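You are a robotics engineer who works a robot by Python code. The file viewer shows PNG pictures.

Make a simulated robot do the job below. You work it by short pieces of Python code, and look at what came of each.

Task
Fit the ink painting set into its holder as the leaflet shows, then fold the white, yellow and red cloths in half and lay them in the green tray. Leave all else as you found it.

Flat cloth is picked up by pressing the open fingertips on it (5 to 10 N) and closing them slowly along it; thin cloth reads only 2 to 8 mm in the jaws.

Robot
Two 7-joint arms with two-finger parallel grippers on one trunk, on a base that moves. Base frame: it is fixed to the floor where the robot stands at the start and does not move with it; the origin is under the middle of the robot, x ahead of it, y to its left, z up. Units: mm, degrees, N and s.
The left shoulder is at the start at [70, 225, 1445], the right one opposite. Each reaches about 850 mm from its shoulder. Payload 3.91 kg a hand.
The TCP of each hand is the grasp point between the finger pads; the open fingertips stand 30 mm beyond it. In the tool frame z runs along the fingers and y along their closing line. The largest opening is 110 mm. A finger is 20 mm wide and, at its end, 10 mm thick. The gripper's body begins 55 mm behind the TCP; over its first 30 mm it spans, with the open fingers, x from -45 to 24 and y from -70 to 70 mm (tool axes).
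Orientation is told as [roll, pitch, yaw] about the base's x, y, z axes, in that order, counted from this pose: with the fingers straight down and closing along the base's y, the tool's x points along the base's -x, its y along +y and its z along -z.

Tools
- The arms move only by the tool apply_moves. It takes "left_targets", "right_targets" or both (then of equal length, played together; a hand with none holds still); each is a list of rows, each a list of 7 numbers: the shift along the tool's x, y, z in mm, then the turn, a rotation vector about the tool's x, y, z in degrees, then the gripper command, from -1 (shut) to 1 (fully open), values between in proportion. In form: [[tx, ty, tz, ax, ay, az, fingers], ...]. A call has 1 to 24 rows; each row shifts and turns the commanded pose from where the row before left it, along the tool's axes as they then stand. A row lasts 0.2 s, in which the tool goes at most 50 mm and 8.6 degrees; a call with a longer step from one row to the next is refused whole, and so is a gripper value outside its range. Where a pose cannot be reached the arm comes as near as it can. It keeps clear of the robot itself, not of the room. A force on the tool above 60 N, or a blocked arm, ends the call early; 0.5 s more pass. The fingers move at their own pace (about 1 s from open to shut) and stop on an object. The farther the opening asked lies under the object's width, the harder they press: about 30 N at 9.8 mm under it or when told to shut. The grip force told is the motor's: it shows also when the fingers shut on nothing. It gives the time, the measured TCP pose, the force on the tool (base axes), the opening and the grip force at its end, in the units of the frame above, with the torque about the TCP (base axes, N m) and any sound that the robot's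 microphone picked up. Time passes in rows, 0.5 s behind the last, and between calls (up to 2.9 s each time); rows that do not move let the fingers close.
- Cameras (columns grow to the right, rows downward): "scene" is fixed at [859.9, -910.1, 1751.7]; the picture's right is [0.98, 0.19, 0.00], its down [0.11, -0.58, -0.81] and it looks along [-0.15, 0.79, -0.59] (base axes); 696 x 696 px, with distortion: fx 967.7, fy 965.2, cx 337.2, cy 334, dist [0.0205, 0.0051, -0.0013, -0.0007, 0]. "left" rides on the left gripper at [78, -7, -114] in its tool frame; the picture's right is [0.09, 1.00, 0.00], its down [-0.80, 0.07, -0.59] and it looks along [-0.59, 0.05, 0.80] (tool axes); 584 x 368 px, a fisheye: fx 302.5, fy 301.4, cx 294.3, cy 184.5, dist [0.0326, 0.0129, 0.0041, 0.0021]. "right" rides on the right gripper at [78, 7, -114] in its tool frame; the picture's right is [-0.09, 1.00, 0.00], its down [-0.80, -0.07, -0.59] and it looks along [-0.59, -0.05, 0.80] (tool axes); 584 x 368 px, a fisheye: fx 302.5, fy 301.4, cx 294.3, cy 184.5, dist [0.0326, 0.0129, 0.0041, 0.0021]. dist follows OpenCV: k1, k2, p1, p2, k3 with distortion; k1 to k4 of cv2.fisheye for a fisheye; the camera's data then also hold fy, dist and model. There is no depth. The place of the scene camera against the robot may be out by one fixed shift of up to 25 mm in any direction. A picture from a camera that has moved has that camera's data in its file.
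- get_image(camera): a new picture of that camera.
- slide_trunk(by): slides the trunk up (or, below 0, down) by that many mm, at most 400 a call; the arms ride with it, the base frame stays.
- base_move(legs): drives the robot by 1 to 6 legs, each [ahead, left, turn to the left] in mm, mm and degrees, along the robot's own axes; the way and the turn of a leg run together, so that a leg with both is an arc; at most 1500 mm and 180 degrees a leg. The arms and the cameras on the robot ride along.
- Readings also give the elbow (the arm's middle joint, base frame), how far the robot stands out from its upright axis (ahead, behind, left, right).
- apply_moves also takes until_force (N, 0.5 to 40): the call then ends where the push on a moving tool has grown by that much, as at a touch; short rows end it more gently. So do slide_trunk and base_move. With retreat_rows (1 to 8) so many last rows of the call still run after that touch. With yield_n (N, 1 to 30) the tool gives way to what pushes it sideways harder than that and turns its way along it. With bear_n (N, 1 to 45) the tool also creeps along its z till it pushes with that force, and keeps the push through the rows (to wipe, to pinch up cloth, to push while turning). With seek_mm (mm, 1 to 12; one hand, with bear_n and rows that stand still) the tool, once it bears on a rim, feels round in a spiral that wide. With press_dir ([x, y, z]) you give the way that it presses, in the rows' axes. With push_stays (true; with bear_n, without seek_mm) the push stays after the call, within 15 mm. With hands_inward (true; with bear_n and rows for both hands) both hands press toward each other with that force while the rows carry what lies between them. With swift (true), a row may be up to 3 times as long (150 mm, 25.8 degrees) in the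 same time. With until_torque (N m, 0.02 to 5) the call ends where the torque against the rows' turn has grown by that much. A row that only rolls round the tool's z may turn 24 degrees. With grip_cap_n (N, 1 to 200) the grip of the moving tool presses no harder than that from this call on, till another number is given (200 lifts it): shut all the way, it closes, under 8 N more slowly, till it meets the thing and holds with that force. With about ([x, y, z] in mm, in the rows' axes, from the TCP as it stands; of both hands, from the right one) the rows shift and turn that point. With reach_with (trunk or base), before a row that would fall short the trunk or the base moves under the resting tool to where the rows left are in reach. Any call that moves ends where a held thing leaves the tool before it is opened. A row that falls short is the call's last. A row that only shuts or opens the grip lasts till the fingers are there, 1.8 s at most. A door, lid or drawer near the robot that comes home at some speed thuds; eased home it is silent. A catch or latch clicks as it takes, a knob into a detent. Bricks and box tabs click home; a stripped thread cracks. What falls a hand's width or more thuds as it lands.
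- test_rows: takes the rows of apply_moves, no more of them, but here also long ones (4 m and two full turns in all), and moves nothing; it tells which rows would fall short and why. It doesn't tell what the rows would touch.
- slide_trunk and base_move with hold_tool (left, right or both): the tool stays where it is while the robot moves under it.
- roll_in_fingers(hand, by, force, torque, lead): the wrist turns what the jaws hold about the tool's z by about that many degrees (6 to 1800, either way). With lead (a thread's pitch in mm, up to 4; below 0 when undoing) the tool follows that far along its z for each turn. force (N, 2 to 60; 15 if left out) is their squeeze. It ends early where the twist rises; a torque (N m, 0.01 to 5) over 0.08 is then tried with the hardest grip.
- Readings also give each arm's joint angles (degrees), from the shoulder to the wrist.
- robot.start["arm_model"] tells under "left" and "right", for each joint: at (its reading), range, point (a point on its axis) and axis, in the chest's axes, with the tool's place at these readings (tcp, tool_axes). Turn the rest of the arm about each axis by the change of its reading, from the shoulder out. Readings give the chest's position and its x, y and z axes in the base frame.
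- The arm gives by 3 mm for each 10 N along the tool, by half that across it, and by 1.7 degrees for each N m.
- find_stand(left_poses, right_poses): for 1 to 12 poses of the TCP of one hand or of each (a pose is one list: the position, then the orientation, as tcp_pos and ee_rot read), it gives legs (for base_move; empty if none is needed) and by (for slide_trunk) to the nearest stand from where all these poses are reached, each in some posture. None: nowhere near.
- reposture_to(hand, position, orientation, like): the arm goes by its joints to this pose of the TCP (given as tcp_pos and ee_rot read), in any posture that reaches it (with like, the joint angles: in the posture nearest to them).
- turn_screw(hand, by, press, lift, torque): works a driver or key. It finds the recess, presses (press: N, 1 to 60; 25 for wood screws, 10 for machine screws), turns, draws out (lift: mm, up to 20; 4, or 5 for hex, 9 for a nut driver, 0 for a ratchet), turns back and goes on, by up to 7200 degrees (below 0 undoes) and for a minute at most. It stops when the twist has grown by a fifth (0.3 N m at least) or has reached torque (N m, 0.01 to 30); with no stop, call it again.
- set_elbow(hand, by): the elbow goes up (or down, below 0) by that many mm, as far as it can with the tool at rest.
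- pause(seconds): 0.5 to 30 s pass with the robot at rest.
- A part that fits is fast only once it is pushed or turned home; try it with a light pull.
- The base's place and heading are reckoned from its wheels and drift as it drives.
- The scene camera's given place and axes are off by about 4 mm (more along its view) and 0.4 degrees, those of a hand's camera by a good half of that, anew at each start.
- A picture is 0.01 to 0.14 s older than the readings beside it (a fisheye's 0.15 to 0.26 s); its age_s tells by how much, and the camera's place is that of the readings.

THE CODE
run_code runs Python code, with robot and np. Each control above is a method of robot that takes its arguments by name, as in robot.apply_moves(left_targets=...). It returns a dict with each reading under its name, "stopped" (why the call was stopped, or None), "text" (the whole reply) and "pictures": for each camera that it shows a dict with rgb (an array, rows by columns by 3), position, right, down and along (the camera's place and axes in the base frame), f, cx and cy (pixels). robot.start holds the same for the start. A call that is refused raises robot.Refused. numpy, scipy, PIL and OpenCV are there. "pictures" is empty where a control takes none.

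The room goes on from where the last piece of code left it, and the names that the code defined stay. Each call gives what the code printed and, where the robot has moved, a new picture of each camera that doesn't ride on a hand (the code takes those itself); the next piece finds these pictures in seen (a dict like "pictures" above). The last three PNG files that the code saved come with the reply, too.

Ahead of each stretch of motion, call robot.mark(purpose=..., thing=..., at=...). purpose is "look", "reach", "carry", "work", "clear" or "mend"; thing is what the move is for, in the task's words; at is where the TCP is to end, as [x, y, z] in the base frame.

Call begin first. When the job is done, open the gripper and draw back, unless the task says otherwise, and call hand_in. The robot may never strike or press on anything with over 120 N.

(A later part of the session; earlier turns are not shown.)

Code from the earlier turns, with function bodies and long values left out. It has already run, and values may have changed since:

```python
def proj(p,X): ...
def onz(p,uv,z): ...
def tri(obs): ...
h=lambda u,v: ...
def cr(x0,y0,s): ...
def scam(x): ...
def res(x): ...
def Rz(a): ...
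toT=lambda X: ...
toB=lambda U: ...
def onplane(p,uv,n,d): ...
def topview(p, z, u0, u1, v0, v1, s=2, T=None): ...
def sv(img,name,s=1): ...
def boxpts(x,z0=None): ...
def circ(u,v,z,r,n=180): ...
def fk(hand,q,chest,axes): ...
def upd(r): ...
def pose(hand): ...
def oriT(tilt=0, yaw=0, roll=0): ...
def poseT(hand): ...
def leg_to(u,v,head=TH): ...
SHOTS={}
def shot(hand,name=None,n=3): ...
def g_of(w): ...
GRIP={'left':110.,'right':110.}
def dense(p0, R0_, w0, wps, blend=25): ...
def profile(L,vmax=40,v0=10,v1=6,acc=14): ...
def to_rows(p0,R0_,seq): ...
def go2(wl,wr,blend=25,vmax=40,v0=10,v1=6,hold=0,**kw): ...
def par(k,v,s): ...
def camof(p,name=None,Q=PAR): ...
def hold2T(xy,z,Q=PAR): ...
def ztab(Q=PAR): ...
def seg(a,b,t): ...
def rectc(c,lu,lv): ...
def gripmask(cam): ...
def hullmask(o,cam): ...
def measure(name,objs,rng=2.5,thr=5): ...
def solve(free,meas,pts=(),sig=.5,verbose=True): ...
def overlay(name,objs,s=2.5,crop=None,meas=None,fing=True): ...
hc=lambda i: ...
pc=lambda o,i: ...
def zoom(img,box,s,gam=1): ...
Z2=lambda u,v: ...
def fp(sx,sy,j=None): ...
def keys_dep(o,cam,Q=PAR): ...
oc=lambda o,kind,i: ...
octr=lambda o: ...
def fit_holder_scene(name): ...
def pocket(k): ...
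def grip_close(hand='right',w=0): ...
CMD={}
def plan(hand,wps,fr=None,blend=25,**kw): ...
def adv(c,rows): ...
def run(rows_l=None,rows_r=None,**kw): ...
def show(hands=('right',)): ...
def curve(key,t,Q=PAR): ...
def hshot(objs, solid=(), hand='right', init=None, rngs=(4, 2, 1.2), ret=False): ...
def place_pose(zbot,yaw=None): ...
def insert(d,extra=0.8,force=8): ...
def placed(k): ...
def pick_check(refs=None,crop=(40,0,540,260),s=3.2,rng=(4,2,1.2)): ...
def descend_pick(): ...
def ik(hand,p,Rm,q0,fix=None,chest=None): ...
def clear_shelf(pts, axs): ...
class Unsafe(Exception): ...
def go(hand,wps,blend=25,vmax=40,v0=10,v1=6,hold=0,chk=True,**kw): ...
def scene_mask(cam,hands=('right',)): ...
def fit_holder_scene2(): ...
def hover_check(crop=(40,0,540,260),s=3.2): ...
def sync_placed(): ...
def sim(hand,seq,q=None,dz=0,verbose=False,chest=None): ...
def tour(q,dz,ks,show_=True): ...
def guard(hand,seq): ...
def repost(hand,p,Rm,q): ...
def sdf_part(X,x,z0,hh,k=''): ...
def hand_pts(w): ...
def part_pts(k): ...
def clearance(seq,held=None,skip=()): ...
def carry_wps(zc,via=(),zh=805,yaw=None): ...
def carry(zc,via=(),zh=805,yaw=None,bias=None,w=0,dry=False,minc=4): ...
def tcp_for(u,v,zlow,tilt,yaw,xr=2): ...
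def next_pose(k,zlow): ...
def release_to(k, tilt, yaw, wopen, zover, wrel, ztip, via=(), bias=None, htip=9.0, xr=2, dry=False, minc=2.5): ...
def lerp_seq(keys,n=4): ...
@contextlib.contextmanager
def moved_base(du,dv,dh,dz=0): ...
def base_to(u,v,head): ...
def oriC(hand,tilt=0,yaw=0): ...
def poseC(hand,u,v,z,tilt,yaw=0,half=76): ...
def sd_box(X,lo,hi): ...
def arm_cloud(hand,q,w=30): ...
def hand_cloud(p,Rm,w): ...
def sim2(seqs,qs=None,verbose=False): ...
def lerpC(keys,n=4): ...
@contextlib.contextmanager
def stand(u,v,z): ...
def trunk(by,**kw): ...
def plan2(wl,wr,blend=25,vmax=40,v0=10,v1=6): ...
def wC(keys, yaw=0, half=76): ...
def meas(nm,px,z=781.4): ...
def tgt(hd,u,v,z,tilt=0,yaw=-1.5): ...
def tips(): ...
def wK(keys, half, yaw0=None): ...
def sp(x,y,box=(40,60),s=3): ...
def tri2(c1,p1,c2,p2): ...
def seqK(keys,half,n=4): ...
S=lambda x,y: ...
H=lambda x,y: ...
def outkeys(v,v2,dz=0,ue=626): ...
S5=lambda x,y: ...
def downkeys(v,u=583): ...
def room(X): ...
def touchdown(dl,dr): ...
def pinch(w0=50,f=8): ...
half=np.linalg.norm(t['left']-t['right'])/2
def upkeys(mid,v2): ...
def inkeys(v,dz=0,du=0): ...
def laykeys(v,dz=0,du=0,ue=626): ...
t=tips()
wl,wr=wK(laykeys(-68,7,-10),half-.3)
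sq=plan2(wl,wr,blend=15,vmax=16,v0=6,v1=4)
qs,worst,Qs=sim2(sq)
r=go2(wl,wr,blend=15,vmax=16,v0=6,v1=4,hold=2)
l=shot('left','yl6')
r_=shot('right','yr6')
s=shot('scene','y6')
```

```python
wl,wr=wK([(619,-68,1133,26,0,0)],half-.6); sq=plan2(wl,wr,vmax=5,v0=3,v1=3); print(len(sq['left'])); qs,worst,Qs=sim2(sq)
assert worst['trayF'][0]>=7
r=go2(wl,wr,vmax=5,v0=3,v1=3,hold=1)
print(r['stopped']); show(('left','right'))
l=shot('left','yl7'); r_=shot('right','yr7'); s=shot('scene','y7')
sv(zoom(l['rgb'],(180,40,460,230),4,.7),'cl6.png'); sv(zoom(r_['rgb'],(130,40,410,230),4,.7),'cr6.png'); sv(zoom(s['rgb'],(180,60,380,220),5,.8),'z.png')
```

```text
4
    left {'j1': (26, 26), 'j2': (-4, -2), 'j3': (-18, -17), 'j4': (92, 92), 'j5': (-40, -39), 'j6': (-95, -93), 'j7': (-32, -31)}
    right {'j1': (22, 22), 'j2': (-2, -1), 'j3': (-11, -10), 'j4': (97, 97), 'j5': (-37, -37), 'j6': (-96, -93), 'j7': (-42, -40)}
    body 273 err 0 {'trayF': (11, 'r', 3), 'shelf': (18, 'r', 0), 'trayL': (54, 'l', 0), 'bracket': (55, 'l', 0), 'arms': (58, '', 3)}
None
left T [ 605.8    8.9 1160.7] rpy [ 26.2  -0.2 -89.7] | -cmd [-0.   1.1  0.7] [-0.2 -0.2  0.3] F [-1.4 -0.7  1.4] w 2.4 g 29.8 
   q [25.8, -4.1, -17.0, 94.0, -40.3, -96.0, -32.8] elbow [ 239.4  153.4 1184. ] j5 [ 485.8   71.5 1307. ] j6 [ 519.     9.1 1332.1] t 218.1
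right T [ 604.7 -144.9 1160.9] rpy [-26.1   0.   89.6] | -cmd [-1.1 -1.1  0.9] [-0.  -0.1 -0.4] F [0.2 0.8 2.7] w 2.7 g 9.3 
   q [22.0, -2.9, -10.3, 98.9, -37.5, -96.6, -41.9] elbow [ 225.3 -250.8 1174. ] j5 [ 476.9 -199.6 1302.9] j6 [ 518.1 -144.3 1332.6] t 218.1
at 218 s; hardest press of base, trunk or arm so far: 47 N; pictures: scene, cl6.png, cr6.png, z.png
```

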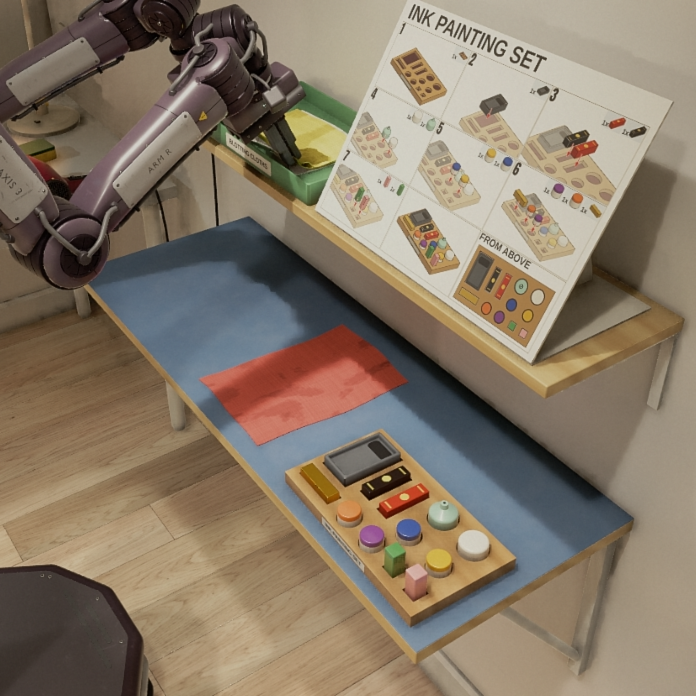

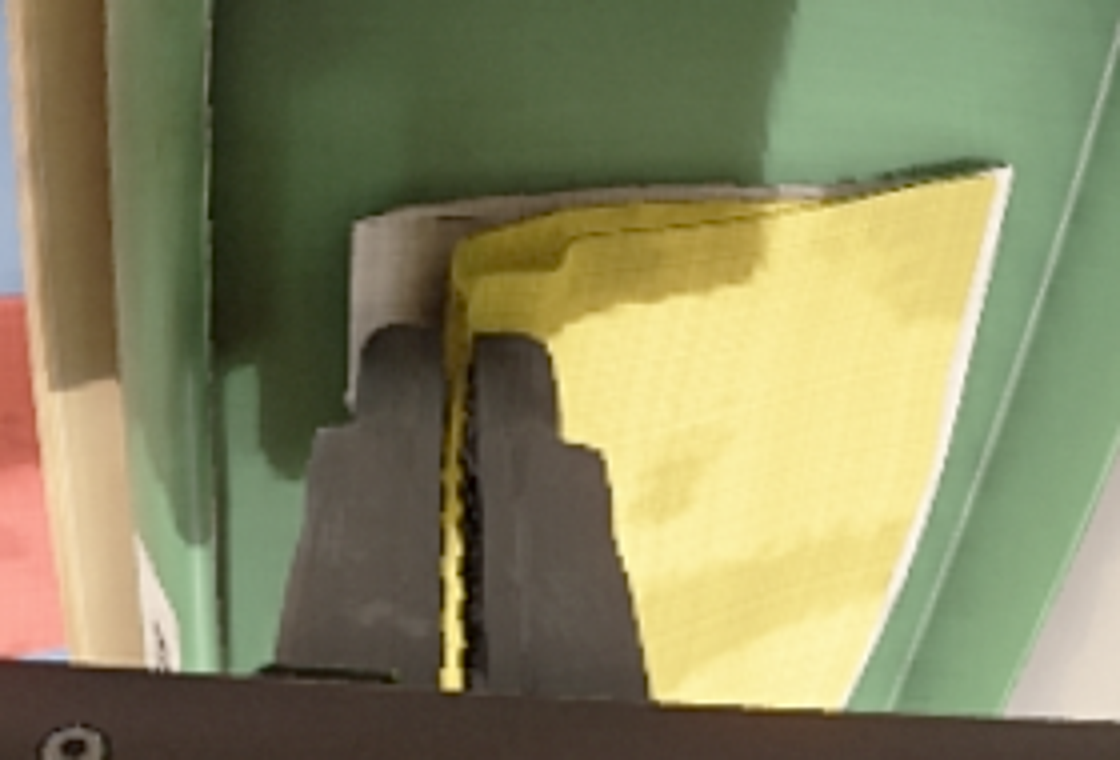

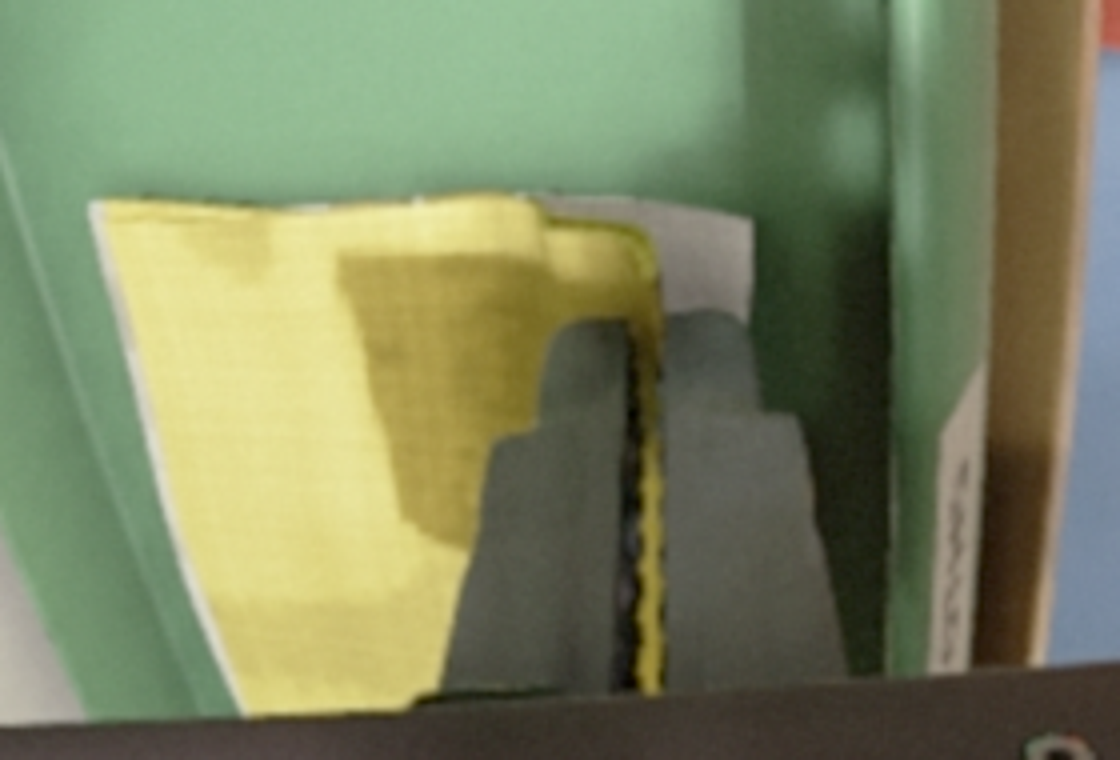

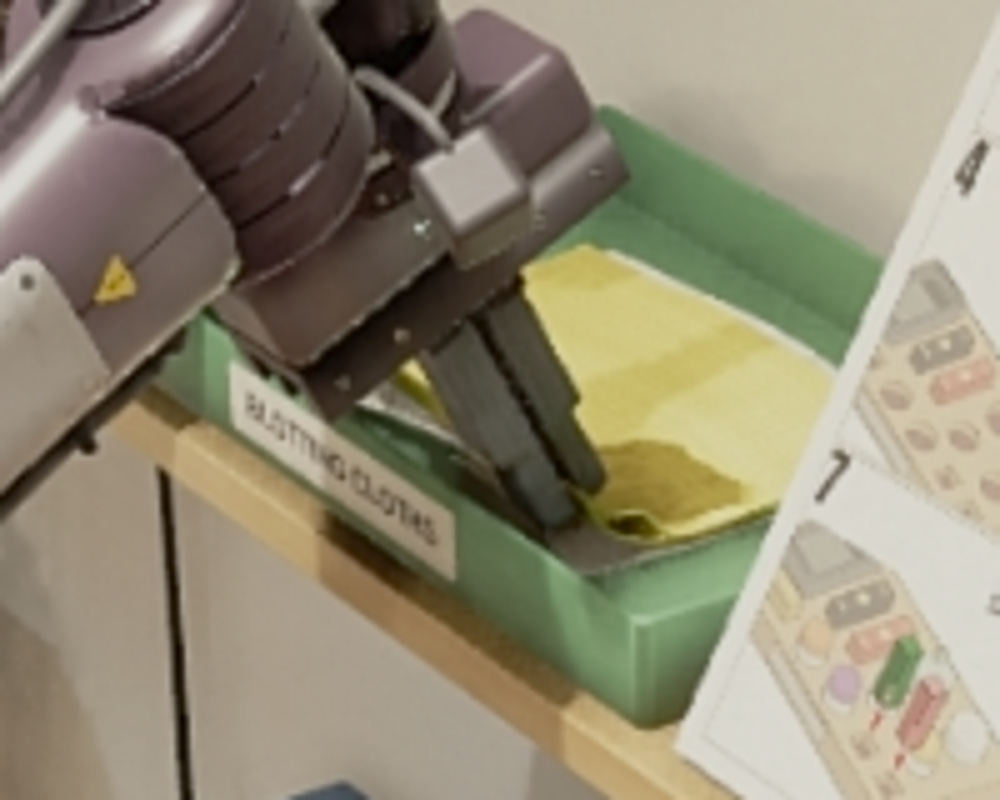

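```python
def outkeys(v,v2,z0,ue,w=13): return [(ue-1,v,z0+26,31,0,w),(ue-28,v+.25*(v2-v),1191,41,0,w),(545,v+.7*(v2-v),1188,45,0,26),(512,v2,1152,42,0,50)]
GR=dict(GRIP); GRIP['left']=GRIP['right']=13
wl,wr=wK(outkeys(-68,-100,1133,619),76); sq=plan2(wl,wr,blend=20,vmax=32,v0=5,v1=10); print(len(sq['left'])); qs,worst,Qs=sim2(sq); GRIP.update(GR)
for bu,bv in ((30,-140),(32,-155),(30,-125)):
  print(bu,bv)
  with stand(bu,bv,1301):
    k0=(512+bu-24.4,-100+bv+44.6,1009,42,0,50)
    q2,worst,Qs=sim2(seqK([k0]+downkeys(-212,584),76),qs)
    q3,worst,Qs=sim2(seqK([(584,-212,782,0,-1.5,0)]+upkeys([584,-212],bv-30),76),q2)
  with stand(bu,bv,1445):
    q4,worst,Qs=sim2(seqK([(512,bv-30,1155,42,0,0)]+inkeys(-68,9,-6)+laykeys(-68,10,-6,622),76),q3)
```

```text
9
    left {'j1': (21, 26), 'j2': (-3, 17), 'j3': (-44, -17), 'j4': (93, 120), 'j5': (-40, -36), 'j6': (-95, -92), 'j7': (-32, -6)}
    right {'j1': (1, 22), 'j2': (-2, 21), 'j3': (-18, -10), 'j4': (98, 130), 'j5': (-37, -37), 'j6': (-95, -84), 'j7': (-41, -24)}
    body 273 err 0 {'trayF': (6, 'r', 0), 'shelf': (21, 'r', 0), 'trayL': (54, 'l', 0), 'bracket': (57, 'l', 0), 'arms': (58, '', 7)}
30 -140
    left {'j1': (23, 38), 'j2': (-8, 20), 'j3': (-55, -21), 'j4': (45, 116), 'j5': (-50, -32), 'j6': (-90, -75), 'j7': (-20, 0)}
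    right {'j1': (2, 26), 'j2': (0, 31), 'j3': (-27, -1), 'j4': (63, 126), 'j5': (-52, -31), 'j6': (-89, -71), 'j7': (-34, -20)}
    body 278 err 0 {'shelf': (8, 'l', 10), 'trayF': (26, 'l', 10), 'leaflet': (30, 'r', 11), 'trayR': (52, 'r', 0), 'arms': (58, '', 11)}
    left {'j1': (16, 38), 'j2': (-7, 20), 'j3': (-54, -24), 'j4': (44, 123), 'j5': (-49, -33), 'j6': (-93, -76), 'j7': (-21, 0)}
    right {'j1': (5, 26), 'j2': (1, 30), 'j3': (-26, -5), 'j4': (61, 129), 'j5': (-51, -32), 'j6': (-87, -71), 'j7': (-34, -19)}
    body 281 err 0 {'shelf': (10, 'l', 4), 'trayF': (30, 'l', 4), 'leaflet': (39, 'r', 3), 'trayR': (51, 'r', 13), 'arms': (58, '', 7)}
    left {'j1': (5, 41), 'j2': (-2, 20), 'j3': (-31, -2), 'j4': (87, 140), 'j5': (-43, -35), 'j6': (-94, -78), 'j7': (-44, -12)}
    right {'j1': (13, 53), 'j2': (-3, 21), 'j3': (-46, -25), 'j4': (75, 129), 'j5': (-42, -34), 'j6': (-103, -78), 'j7': (-22, -7)}
    body 269 err 0 {'trayF': (13, 'r', 31), 'shelf': (20, 'l', 31), 'wall': (28, 'l', 15), 'leaflet': (50, 'r', 15), 'trayL': (54, 'l', 29)}
32 -155
    left {'j1': (22, 36), 'j2': (-7, 22), 'j3': (-54, -19), 'j4': (48, 116), 'j5': (-52, -33), 'j6': (-90, -75), 'j7': (-20, 0)}
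    right {'j1': (3, 26), 'j2': (-1, 31), 'j3': (-31, -3), 'j4': (63, 126), 'j5': (-51, -30), 'j6': (-90, -72), 'j7': (-33, -18)}
    body 281 err 0 {'shelf': (9, 'l', 10), 'trayF': (27, 'l', 10), 'leaflet': (30, 'r', 11), 'trayR': (53, 'r', 1), 'arms': (58, '', 11)}
    left {'j1': (16, 36), 'j2': (-6, 22), 'j3': (-53, -22), 'j4': (47, 124), 'j5': (-50, -34), 'j6': (-93, -76), 'j7': (-21, 0)}
    right {'j1': (5, 26), 'j2': (0, 30), 'j3': (-30, -6), 'j4': (61, 130), 'j5': (-50, -31), 'j6': (-87, -72), 'j7': (-33, -17)}
    body 285 err 0 {'shelf': (11, 'l', 4), 'trayF': (31, 'l', 4), 'leaflet': (39, 'r', 3), 'trayR': (51, 'r', 13), 'arms': (58, '', 7)}
    left {'j1': (3, 39), 'j2': (-2, 20), 'j3': (-30, 0), 'j4': (89, 141), 'j5': (-42, -35), 'j6': (-94, -79), 'j7': (-48, -13)}
    right {'j1': (13, 55), 'j2': (-4, 21), 'j3': (-48, -27), 'j4': (74, 129), 'j5': (-42, -34), 'j6': (-104, -78), 'j7': (-20, -6)}
    body 260 err 0 {'trayF': (13, 'r', 31), 'shelf': (20, 'l', 31), 'wall': (28, 'l', 15), 'leaflet': (50, 'r', 15), 'trayL': (54, 'l', 29)}
30 -125
    left {'j1': (23, 39), 'j2': (-9, 18), 'j3': (-57, -22), 'j4': (43, 115), 'j5': (-49, -32), 'j6': (-90, -76), 'j7': (-20, 1)}
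    right {'j1': (1, 26), 'j2': (0, 31), 'j3': (-23, 0), 'j4': (63, 127), 'j5': (-53, -32), 'j6': (-90, -70), 'j7': (-35, -22)}
    body 273 err 0 {'shelf': (7, 'l', 10), 'trayF': (25, 'l', 10), 'leaflet': (30, 'r', 11), 'trayR': (52, 'r', 1), 'arms': (58, '', 11)}
    left {'j1': (16, 39), 'j2': (-9, 19), 'j3': (-56, -25), 'j4': (41, 123), 'j5': (-47, -33), 'j6': (-93, -76), 'j7': (-20, 1)}
    right {'j1': (4, 26), 'j2': (1, 30), 'j3': (-25, -3), 'j4': (62, 129), 'j5': (-53, -34), 'j6': (-87, -70), 'j7': (-34, -20)}
    body 276 err 0 {'shelf': (10, 'l', 4), 'trayF': (29, 'l', 4), 'leaflet': (39, 'r', 3), 'trayR': (52, 'r', 13), 'arms': (58, '', 7)}
    left {'j1': (8, 42), 'j2': (-2, 20), 'j3': (-32, -4), 'j4': (87, 139), 'j5': (-43, -36), 'j6': (-94, -78), 'j7': (-41, -12)}
    right {'j1': (12, 52), 'j2': (-3, 22), 'j3': (-43, -23), 'j4': (77, 130), 'j5': (-42, -34), 'j6': (-102, -79), 'j7': (-24, -9)}
    body 271 err 0 {'trayF': (13, 'r', 31), 'shelf': (20, 'l', 31), 'wall': (28, 'l', 15), 'leaflet': (50, 'r', 15), 'trayL': (54, 'l', 29)}
at 218 s; hardest press of base, trunk or arm so far: 47 N; pictures: none, as the robot has not moved
```

```python
GR=dict(GRIP); GRIP['left']=GRIP['right']=13
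wl,wr=wK(outkeys(-68,-68,1133,619),76); sq=plan2(wl,wr,blend=20,vmax=32,v0=5,v1=10); print(len(sq['left'])); qs,worst,Qs=sim2(sq); GRIP.update(GR)
def downkeys(v,u=583): return [(552,v,915,38,0,50),(u-16,v,826,21,-1,50),(u,v,798,0,-1.5,50)]
def upkeys(mid,v2): return [(mid[0]-1,mid[1],795,4,-1,0),(572,mid[1],832,22,-.5,0),(558,mid[1],922,38,0,0),(514,v2,1010,43,0,0)]
def inkeys2(v,v0,dz=0,du=0): return [(538,v+.4*(v0-v),1285,60,0,0),(612,v,1294,58,0,0),(688,v,1270+dz,50,0,0),(754+du,v,1254+dz,46,0,0)]
for bu,bv,cz in ((28,-150,1301),(28,-150,1285),(28,-165,1290)):
  print(bu,bv,cz)
  with stand(bu,bv,cz):
    k0=(512+bu-24.4,-68+bv+44.6,1152-(1445-cz),42,0,50)
    q2,worst,Qs=sim2(seqK([k0]+downkeys(-212,584),76),qs)
    q3,worst,Qs=sim2(seqK([(584,-212,782,0,-1.5,0)]+upkeys([584,-212],bv),76),q2)
  with stand(bu,bv,1445):
    q4,worst,Qs=sim2(seqK([(514,bv,1010+1445-cz,43,0,0)]+inkeys2(-70,bv,9,-4)+laykeys(-70,10,-4,621),76),q3)
```

```text
8
    left {'j1': (16, 26), 'j2': (-3, 20), 'j3': (-37, -17), 'j4': (93, 123), 'j5': (-40, -38), 'j6': (-95, -91), 'j7': (-32, -9)}
    right {'j1': (7, 22), 'j2': (-2, 23), 'j3': (-27, -10), 'j4': (98, 128), 'j5': (-37, -35), 'j6': (-95, -87), 'j7': (-41, -18)}
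    body 274 err 0 {'trayF': (6, 'r', 0), 'shelf': (21, 'l', 0), 'trayL': (54, 'l', 0), 'bracket': (58, 'l', 0), 'arms': (58, '', 7)}
28 -150 1301
    left {'j1': (20, 38), 'j2': (-7, 23), 'j3': (-57, -21), 'j4': (44, 118), 'j5': (-52, -31), 'j6': (-88, -73), 'j7': (-18, 1)}
    right {'j1': (8, 28), 'j2': (0, 34), 'j3': (-33, -4), 'j4': (59, 124), 'j5': (-57, -30), 'j6': (-87, -70), 'j7': (-27, -15)}
    body 287 err 0 {'shelf': (11, 'l', 10), 'trayF': (28, 'l', 10), 'leaflet': (33, 'r', 11), 'trayR': (56, 'r', 0), 'arms': (58, '', 11)}
    left {'j1': (13, 38), 'j2': (-6, 24), 'j3': (-55, -24), 'j4': (44, 126), 'j5': (-50, -33), 'j6': (-89, -74), 'j7': (-19, 0)}
    right {'j1': (11, 28), 'j2': (1, 32), 'j3': (-35, -8), 'j4': (58, 126), 'j5': (-55, -33), 'j6': (-88, -70), 'j7': (-27, -13)}
    body 290 err 0 {'shelf': (12, 'l', 4), 'trayF': (32, 'l', 4), 'leaflet': (43, 'r', 3), 'trayR': (54, 'r', 13), 'arms': (58, '', 7)}
    left {'j1': (13, 42), 'j2': (-3, 25), 'j3': (-30, 0), 'j4': (86, 138), 'j5': (-50, -40), 'j6': (-94, -77), 'j7': (-40, -9)}
    right {'j1': (18, 55), 'j2': (-4, 25), 'j3': (-47, -26), 'j4': (73, 129), 'j5': (-42, -33), 'j6': (-98, -78), 'j7': (-20, -4)}
    body 267 err 0 {'trayF': (12, 'r', 31), 'shelf': (20, 'l', 31), 'wall': (26, 'l', 15), 'leaflet': (48, 'r', 15), 'trayL': (56, 'l', 29)}
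28 -150 1285
    left {'j1': (19, 36), 'j2': (-8, 21), 'j3': (-52, -17), 'j4': (49, 119), 'j5': (-50, -33), 'j6': (-88, -77), 'j7': (-22, -1)}
    right {'j1': (7, 27), 'j2': (-2, 30), 'j3': (-28, -1), 'j4': (64, 125), 'j5': (-53, -33), 'j6': (-92, -72), 'j7': (-33, -17)}
    body 275 err 0 {'shelf': (18, 'l', 10), 'leaflet': (33, 'r', 11), 'trayF': (36, 'l', 10), 'arms': (58, '', 11), 'trayR': (60, 'r', 0)}
    left {'j1': (11, 36), 'j2': (-7, 21), 'j3': (-50, -20), 'j4': (49, 127), 'j5': (-49, -34), 'j6': (-91, -77), 'j7': (-22, -1)}
    right {'j1': (9, 26), 'j2': (0, 28), 'j3': (-31, -4), 'j4': (63, 127), 'j5': (-52, -36), 'j6': (-91, -73), 'j7': (-32, -16)}
    body 279 err 0 {'shelf': (20, 'l', 4), 'trayF': (40, 'l', 4), 'leaflet': (43, 'r', 3), 'trayR': (54, 'r', 13), 'arms': (58, '', 7)}
    left {'j1': (12, 42), 'j2': (-3, 24), 'j3': (-28, 0), 'j4': (86, 138), 'j5': (-51, -41), 'j6': (-94, -77), 'j7': (-40, -13)}
    right {'j1': (17, 55), 'j2': (-4, 21), 'j3': (-45, -25), 'j4': (73, 129), 'j5': (-45, -36), 'j6': (-98, -77), 'j7': (-18, -3)}
    body 267 err 0 {'trayF': (12, 'r', 31), 'shelf': (20, 'l', 31), 'wall': (26, 'l', 15), 'leaflet': (48, 'r', 15), 'trayL': (56, 'l', 29)}
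28 -165 1290
    left {'j1': (19, 36), 'j2': (-7, 23), 'j3': (-52, -16), 'j4': (50, 119), 'j5': (-52, -33), 'j6': (-88, -76), 'j7': (-21, -1)}
    right {'j1': (8, 27), 'j2': (-2, 31), 'j3': (-33, -3), 'j4': (62, 124), 'j5': (-53, -31), 'j6': (-90, -73), 'j7': (-31, -15)}
    body 283 err 0 {'shelf': (17, 'l', 10), 'leaflet': (33, 'r', 11), 'trayF': (35, 'l', 10), 'trayR': (57, 'r', 0), 'arms': (58, '', 11)}
    left {'j1': (11, 35), 'j2': (-5, 22), 'j3': (-50, -20), 'j4': (49, 127), 'j5': (-51, -35), 'j6': (-90, -76), 'j7': (-21, -2)}
    right {'j1': (11, 27), 'j2': (0, 29), 'j3': (-32, -7), 'j4': (61, 127), 'j5': (-52, -34), 'j6': (-90, -74), 'j7': (-30, -14)}
    body 287 err 0 {'shelf': (18, 'l', 4), 'trayF': (39, 'l', 4), 'leaflet': (43, 'r', 3), 'trayR': (52, 'r', 13), 'arms': (58, '', 7)}
    left {'j1': (12, 41), 'j2': (-3, 24), 'j3': (-28, 3), 'j4': (86, 138), 'j5': (-51, -41), 'j6': (-94, -77), 'j7': (-42, -12)}
    right {'j1': (18, 57), 'j2': (-5, 22), 'j3': (-47, -28), 'j4': (71, 128), 'j5': (-44, -35), 'j6': (-98, -77), 'j7': (-17, -2)}
    body 265 err 0 {'trayF': (12, 'r', 31), 'shelf': (20, 'l', 31), 'wall': (26, 'l', 15), 'leaflet': (48, 'r', 15), 'trayL': (56, 'l', 29)}
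at 218 s; hardest press of base, trunk or arm so far: 47 N; pictures: none, as the robot has not moved
```

```python
robot.mark(purpose='clear',thing='yellow cloth',at=toB(wr[-1][0]).tolist())
r=run([[0,0,0,0,0,0,g_of(13)]],[[0,0,0,0,0,0,g_of(13)]]); print(r['stopped']); show(('left','right'))
l=shot('left','yl8',1); r_=shot('right','yr8',1)
r=go2(wl,wr,blend=20,vmax=32,v0=5,v1=10)
print(r['stopped']); show(('left','right'))
l2=shot('left','yl9'); r2=shot('right','yr9'); s=shot('scene','y9')
sv(np.vstack([l['rgb'],l2['rgb']]),'cl8.png',1.5); sv(np.vstack([r_['rgb'],r2['rgb']]),'cr8.png',1.5); sv(zoom(s['rgb'],(180,60,380,220),5,.9),'z.png')
```

```text
None
left T [ 605.4    9.  1161.1] rpy [ 26.2  -0.2 -89.7] | -cmd [-0.5  1.3  1.1] [-0.2 -0.2  0.3] F [-2.6 -0.2  3.4] w 13.5 g 0.2 
   q [25.8, -4.2, -16.9, 94.1, -40.4, -96.1, -32.8] elbow [ 239.4  153.4 1184. ] j5 [ 485.6   71.5 1307.6] j6 [ 518.7    9.1 1333. ] t 218.9
right T [ 604.6 -145.3 1161.1] rpy [-26.    0.   89.6] | -cmd [-1.3 -1.5  1.1] [-0.   0.  -0.4] F [0.  0.6 1.9] w 12.6 g 0.1 
   q [22.0, -3.0, -10.2, 98.9, -37.5, -96.7, -42.0] elbow [ 224.6 -250.1 1174. ] j5 [ 476.9 -199.7 1303. ] j6 [ 518.2 -144.6 1332.9] t 218.9
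None
left T [ 491.7    7.9 1175.5] rpy [ 42.1   0.1 -89.5] | -cmd [-0.2 -0.1  1.2] [ 0.1 -0.1  0.5] F [-1.6 -0.5  4.3] w 50.4 g 0.1 
   q [16.6, 20.4, -38.4, 123.9, -37.6, -92.2, -9.6] elbow [ 188.2  273.3 1175. ] j5 [ 353.3   79.9 1306.9] j6 [ 361.3    6.  1317.4] t 221.1
right T [ 490.9 -144.4 1175.3] rpy [-42.2   0.   89.6] | -cmd [-1.  -0.4  1. ] [-0.  -0.2 -0.4] F [ 0.3 -0.6  1.6] w 49.5 g 0.1 
   q [7.9, 24.1, -28.3, 129.0, -34.8, -87.9, -18.2] elbow [ 151.8 -383.7 1172. ] j5 [ 340.8 -214.9 1302.8] j6 [ 360.5 -143.8 1316.5] t 221.1
at 221 s; hardest press of base, trunk or arm so far: 47 N; pictures: scene, cl8.png, cr8.png, z.png
```

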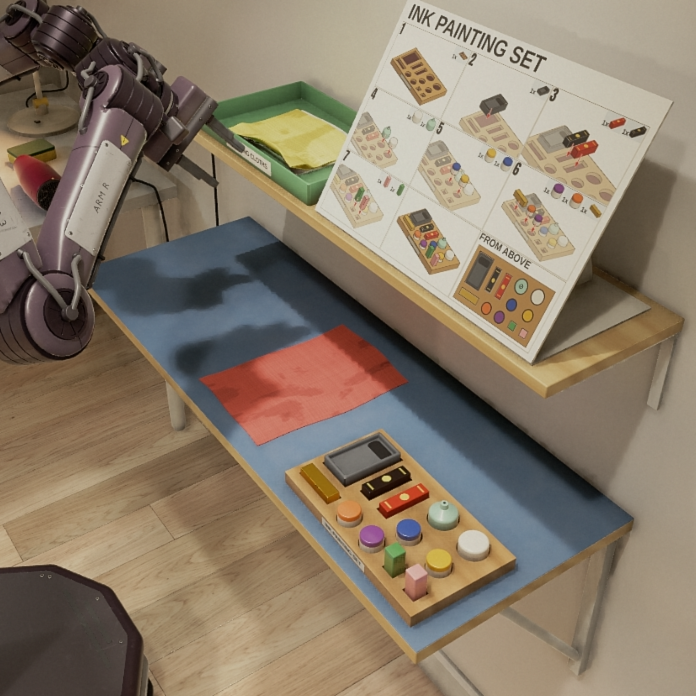

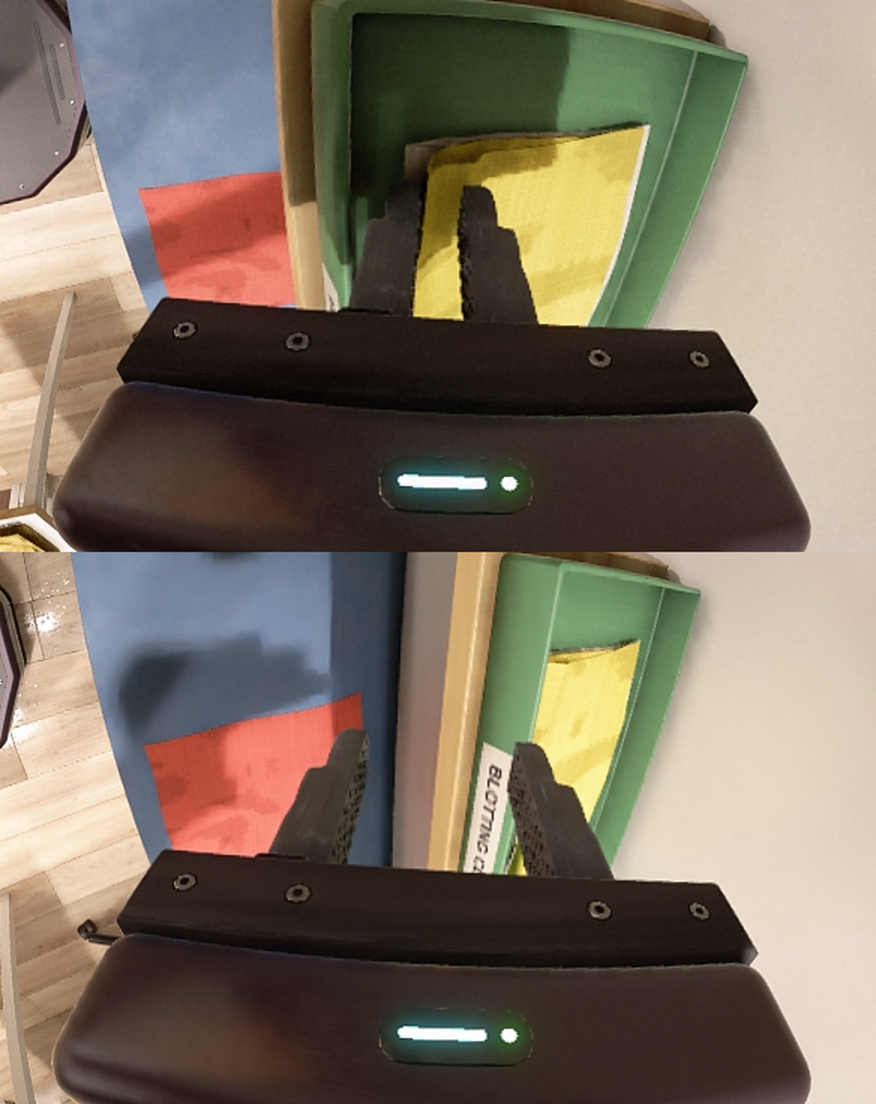

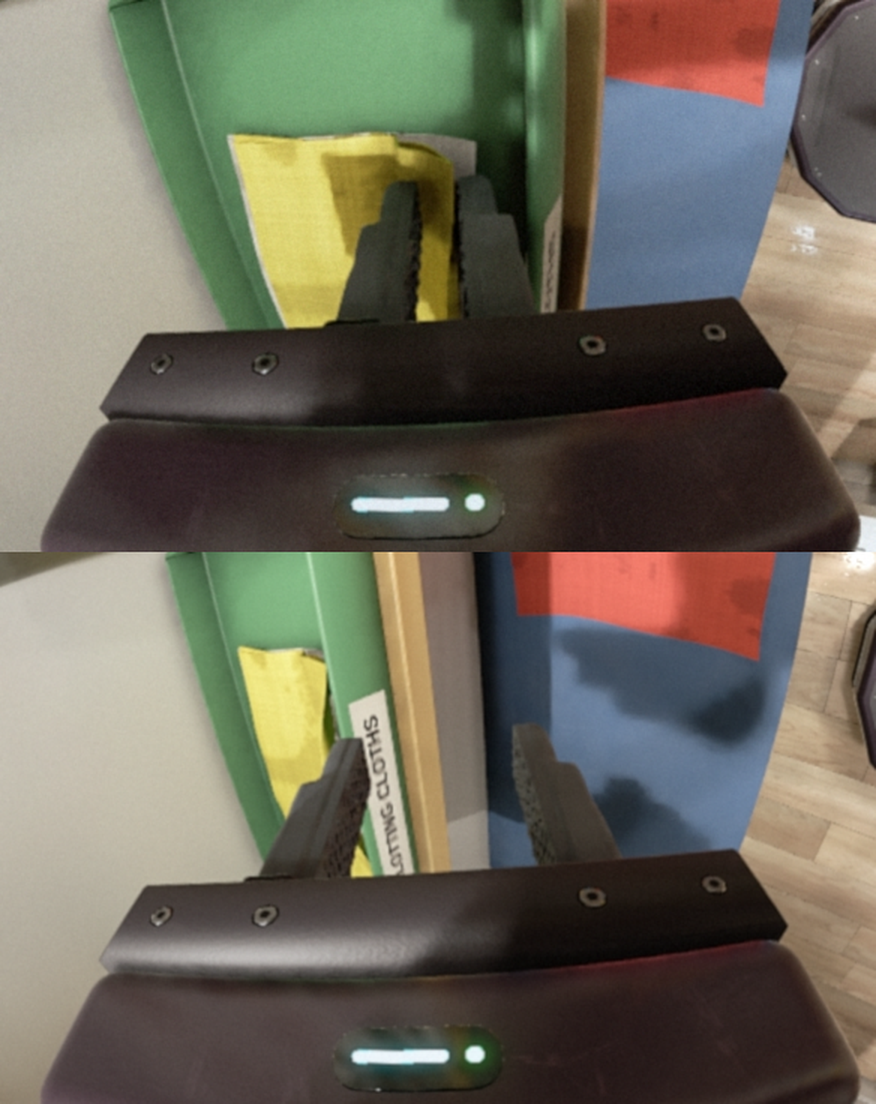

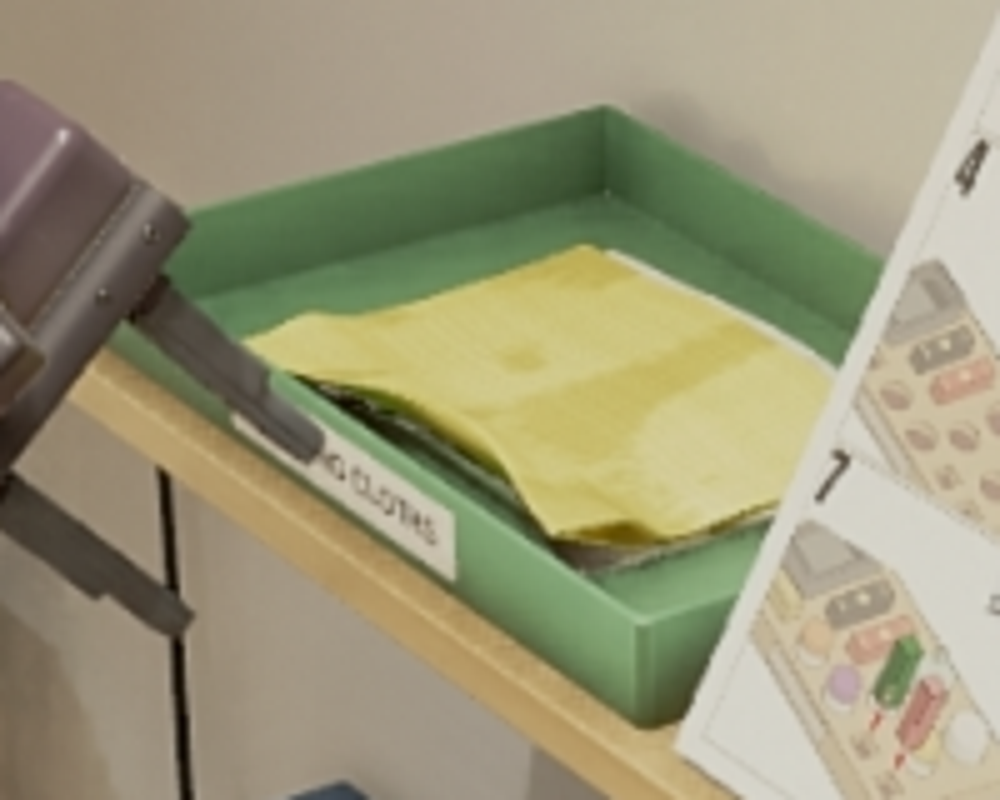

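```python
a=shot('left','yl9',5); b=shot('right','yr9',5); s=shot('scene','y9',5)
sv(zoom(b['rgb'],(130,40,290,230),5,1.0),'z2.png'); sv(zoom(a['rgb'],(310,30,470,230),5,1.0),'z3.png')
cs=camof(SHOTS['y9'],'y9')
sv(topview(cs,1120,570,790,-260,90,s=3),'tv0.png')
```

```text
at 221 s; hardest press of base, trunk or arm so far: 47 N; pictures: z2.png, z3.png, tv0.png
```

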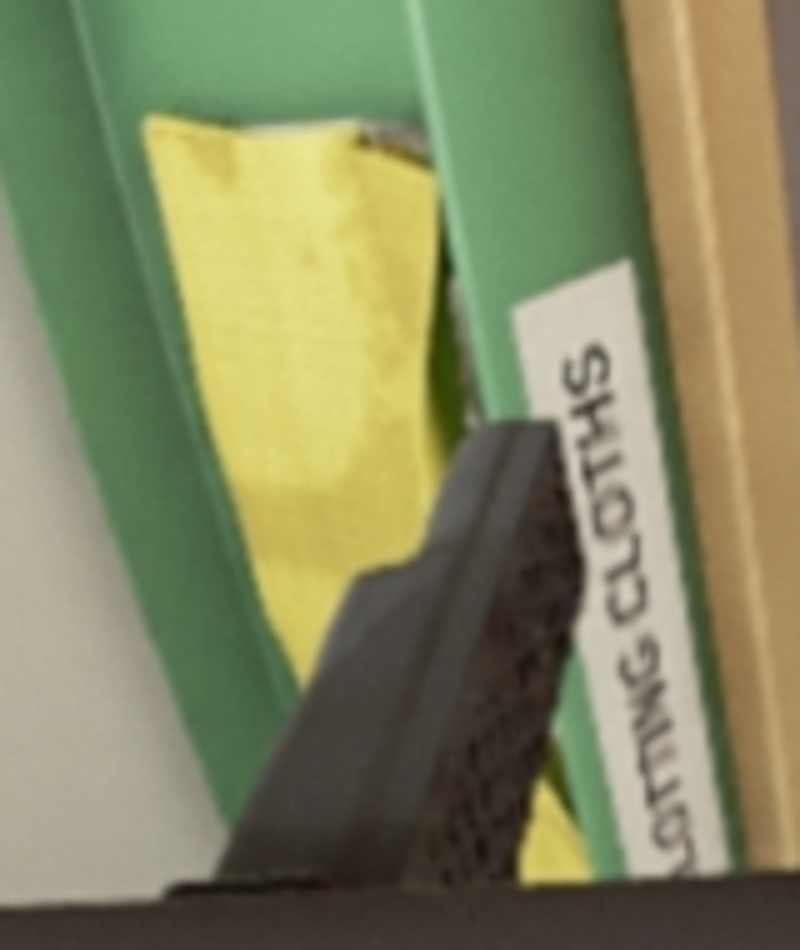

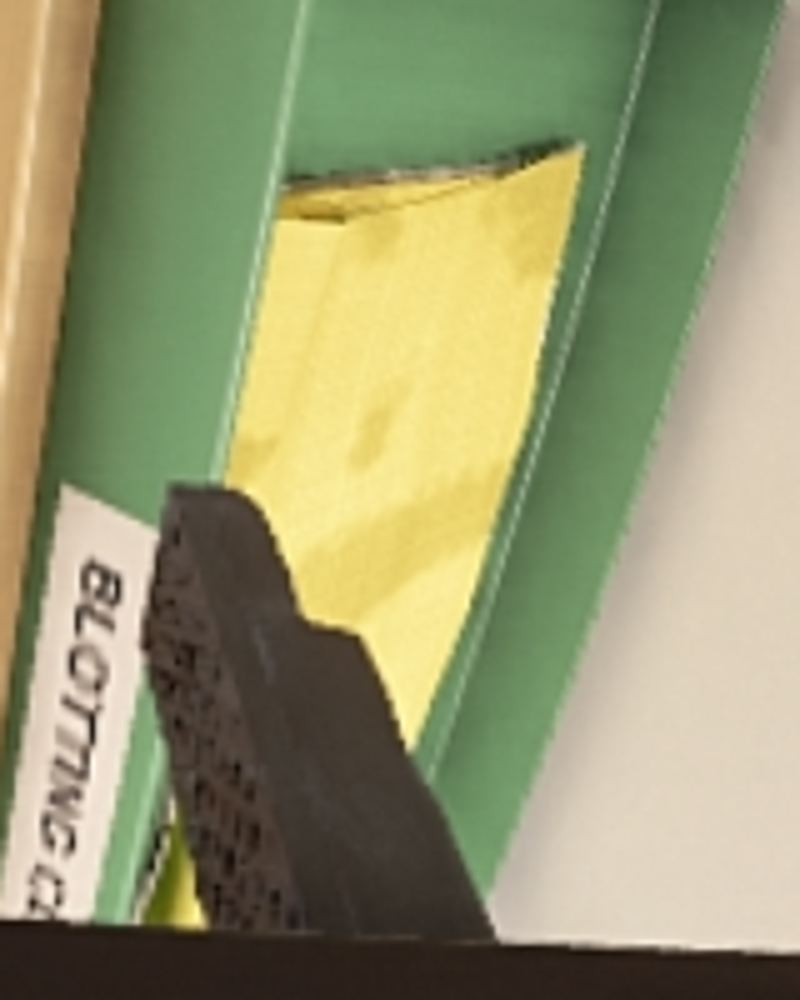

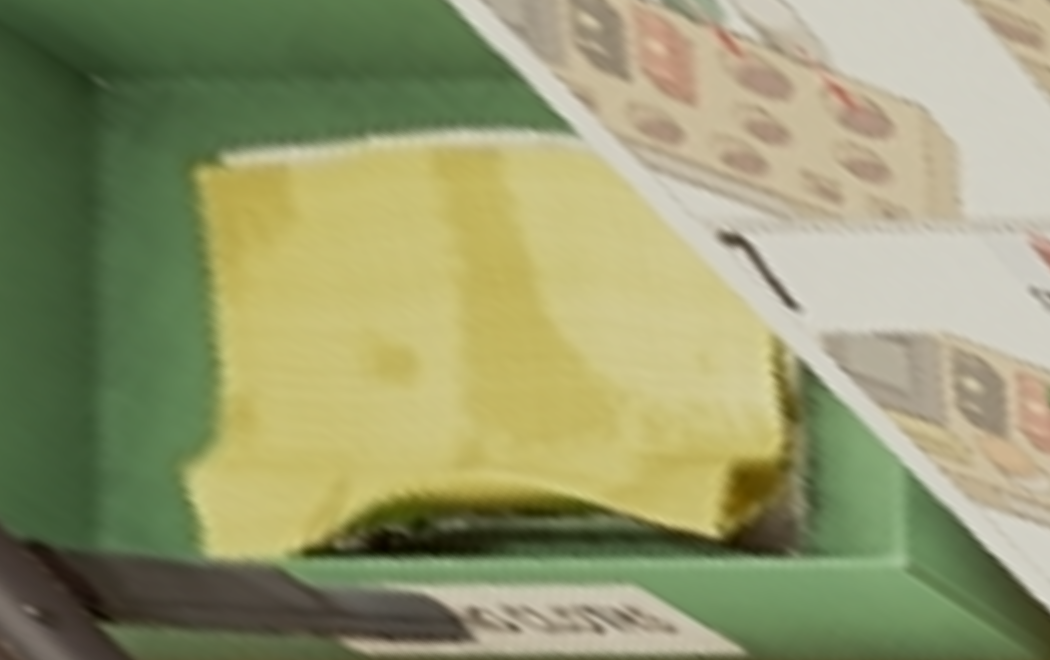

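```python
cr_=camof(SHOTS['yr9'],'yr9'); cl_=camof(SHOTS['yl9'],'yl9')
R5=lambda x,y:sp(x,y,(130,40),5); L5=lambda x,y:sp(x,y,(310,30),5)
for nm,obs in (('fold right corner',[(cs,S5(553,537)),(cr_,R5(440,180))]),('hump right',[(cs,S5(632,521)),(cr_,R5(350,140))]),('hump left',[(cs,S5(310,313)),(cl_,L5(335,220))]),('far-left corner',[(cs,S5(585,246)),(cl_,L5(583,148))]),('spot',[(cs,S5(522,358)),(cl_,L5(372,425))])):
    X,e=tri([(c,np.array([p],float)) for c,p in obs]); print(nm,toT(X),e)
# fold edge: match scene points to the right camera's edge curve
edge=np.array([R5(*p) for p in ((440,180),(437,240),(430,300),(424,360),(419,420),(419,470),(425,520))])
E=np.vstack([np.linspace(a_,b_,20) for a_,b_ in zip(edge[:-1],edge[1:])])
for p in ((530,510),(505,470),(485,443),(460,422),(430,403)):
    best=min(((tri([(cs,np.array([S5(*p)])),(cr_,e_[None])])) for e_ in E),key=lambda t:t[1][0]); print(p,toT(best[0]),best[1])
```

```text
fold right corner [ 606.3 -159.5 1126.9] [2.1 2.1]
hump right [ 629.8 -164.8 1127.6] [2.2 2.2]
hump left [ 631.    23.  1123.7] [1.6 1.6]
far-left corner [ 738.6   31.4 1118.3] [2.4 2.4]
spot [ 677.5  -27.5 1115.1] [1.6 1.6]
(530, 510) [ 598.6 -158.9 1134.9] [0. 0.]
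(505, 470) [ 601.9 -140.4 1139.3] [0. 0.]
(485, 443) [ 602.5 -128.8 1143.2] [0. 0.]
(460, 422) [ 598.5 -121.9 1148.1] [0. 0.]
(430, 403) [ 592.7 -115.3 1153. ] [0.1 0.1]
at 221 s; hardest press of base, trunk or arm so far: 47 N; pictures: none, as the robot has not moved
```

```python
robot.mark(purpose='reach',thing='red cloth',at=toB([582,-288,828]).tolist())
base_to(28,-150,0)
trunk(-162)
for hd in CMD: CMD[hd]=(poseT(hd)[0],CMD[hd][1])
show(('left','right'))
l=shot('left','rl0'); r_=shot('right','rr0'); s=shot('scene','r0')
sv(l['rgb'],'cl1.png',2); sv(r_['rgb'],'cr1.png',2)
wl,wr=wK(downkeys(-212,584),76); sq=plan2(wl,wr,blend=35,vmax=36,v0=10,v1=5); print(len(sq['left'])); qs,worst,Qs=sim2(sq)
```

```text
[3.500384773648503, -105.43456804301587, -0.19999999999999574] []
base [  27.  -153.4    0. ] 0.3999999999999986
left T [ 496.7 -100.7 1175.6] rpy [ 42.    0.2 -89.7] | -cmd [ 2.3 -1.5  1.3] [0.2 0.  0.1] F [-1.1  0.7  2.5] w 50.4 g 0.0 
   q [16.6, 20.4, -38.4, 124.0, -37.6, -92.2, -9.7] elbow [ 194.5  167.1 1175. ] j5 [ 358.6  -28.4 1307.4] j6 [ 366.3 -102.3 1317.9] t 222.9
right T [ 495.7 -253.5 1175.1] rpy [-42.2  -0.1  89.4] | -cmd [ 0.8 -2.3  0.8] [ 0.1 -0.2 -0.8] F [-0.1 -0.5  0.9] w 49.5 g 0.0 
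   q [7.9, 24.0, -28.2, 129.0, -34.8, -87.9, -18.3] elbow [ 154.5 -489.1 1171. ] j5 [ 345.5 -323.2 1302.9] j6 [ 365.5 -252.3 1316.8] t 222.9
chest z 1282.1 []
left T [ 496.3  -98.9 1014.9] rpy [ 42.    0.  -89.6] | -cmd [0. 0. 0.] [0.  0.  0.2] F [-1.3  0.   2.1] w 50.4 g 0.1 
   q [16.5, 20.3, -38.3, 124.0, -37.0, -92.3, -10.3] elbow [ 193.7  166.4 1013. ] j5 [ 357.8  -26.3 1145.2] j6 [ 366.2 -100.  1156.5] t 225.4
right T [ 495.  -251.5 1014.4] rpy [-42.2   0.   89.4] | -cmd [0. 0. 0.] [-0.  -0.2 -0.8] F [ 0.1 -0.9  1.7] w 49.5 g 0.0 
   q [7.8, 23.8, -28.0, 129.1, -34.9, -88.0, -18.5] elbow [ 154.6 -487.7 1009. ] j5 [ 344.6 -321.2 1141.7] j6 [ 364.7 -250.2 1155.8] t 225.4
12
    left {'j1': (17, 35), 'j2': (-9, 21), 'j3': (-51, -16), 'j4': (50, 121), 'j5': (-48, -33), 'j6': (-90, -79), 'j7': (-24, -3)}
    right {'j1': (7, 26), 'j2': (-3, 28), 'j3': (-27, 0), 'j4': (65, 127), 'j5': (-51, -33), 'j6': (-93, -74), 'j7': (-35, -18)}
    body 271 err 0 {'shelf': (19, 'l', 8), 'leaflet': (33, 'r', 11), 'trayF': (40, 'l', 9), 'arms': (58, '', 11), 'trayR': (59, 'r', 1)}
at 225 s; hardest press of base, trunk or arm so far: 47 N; pictures: scene, cl1.png, cr1.png
```

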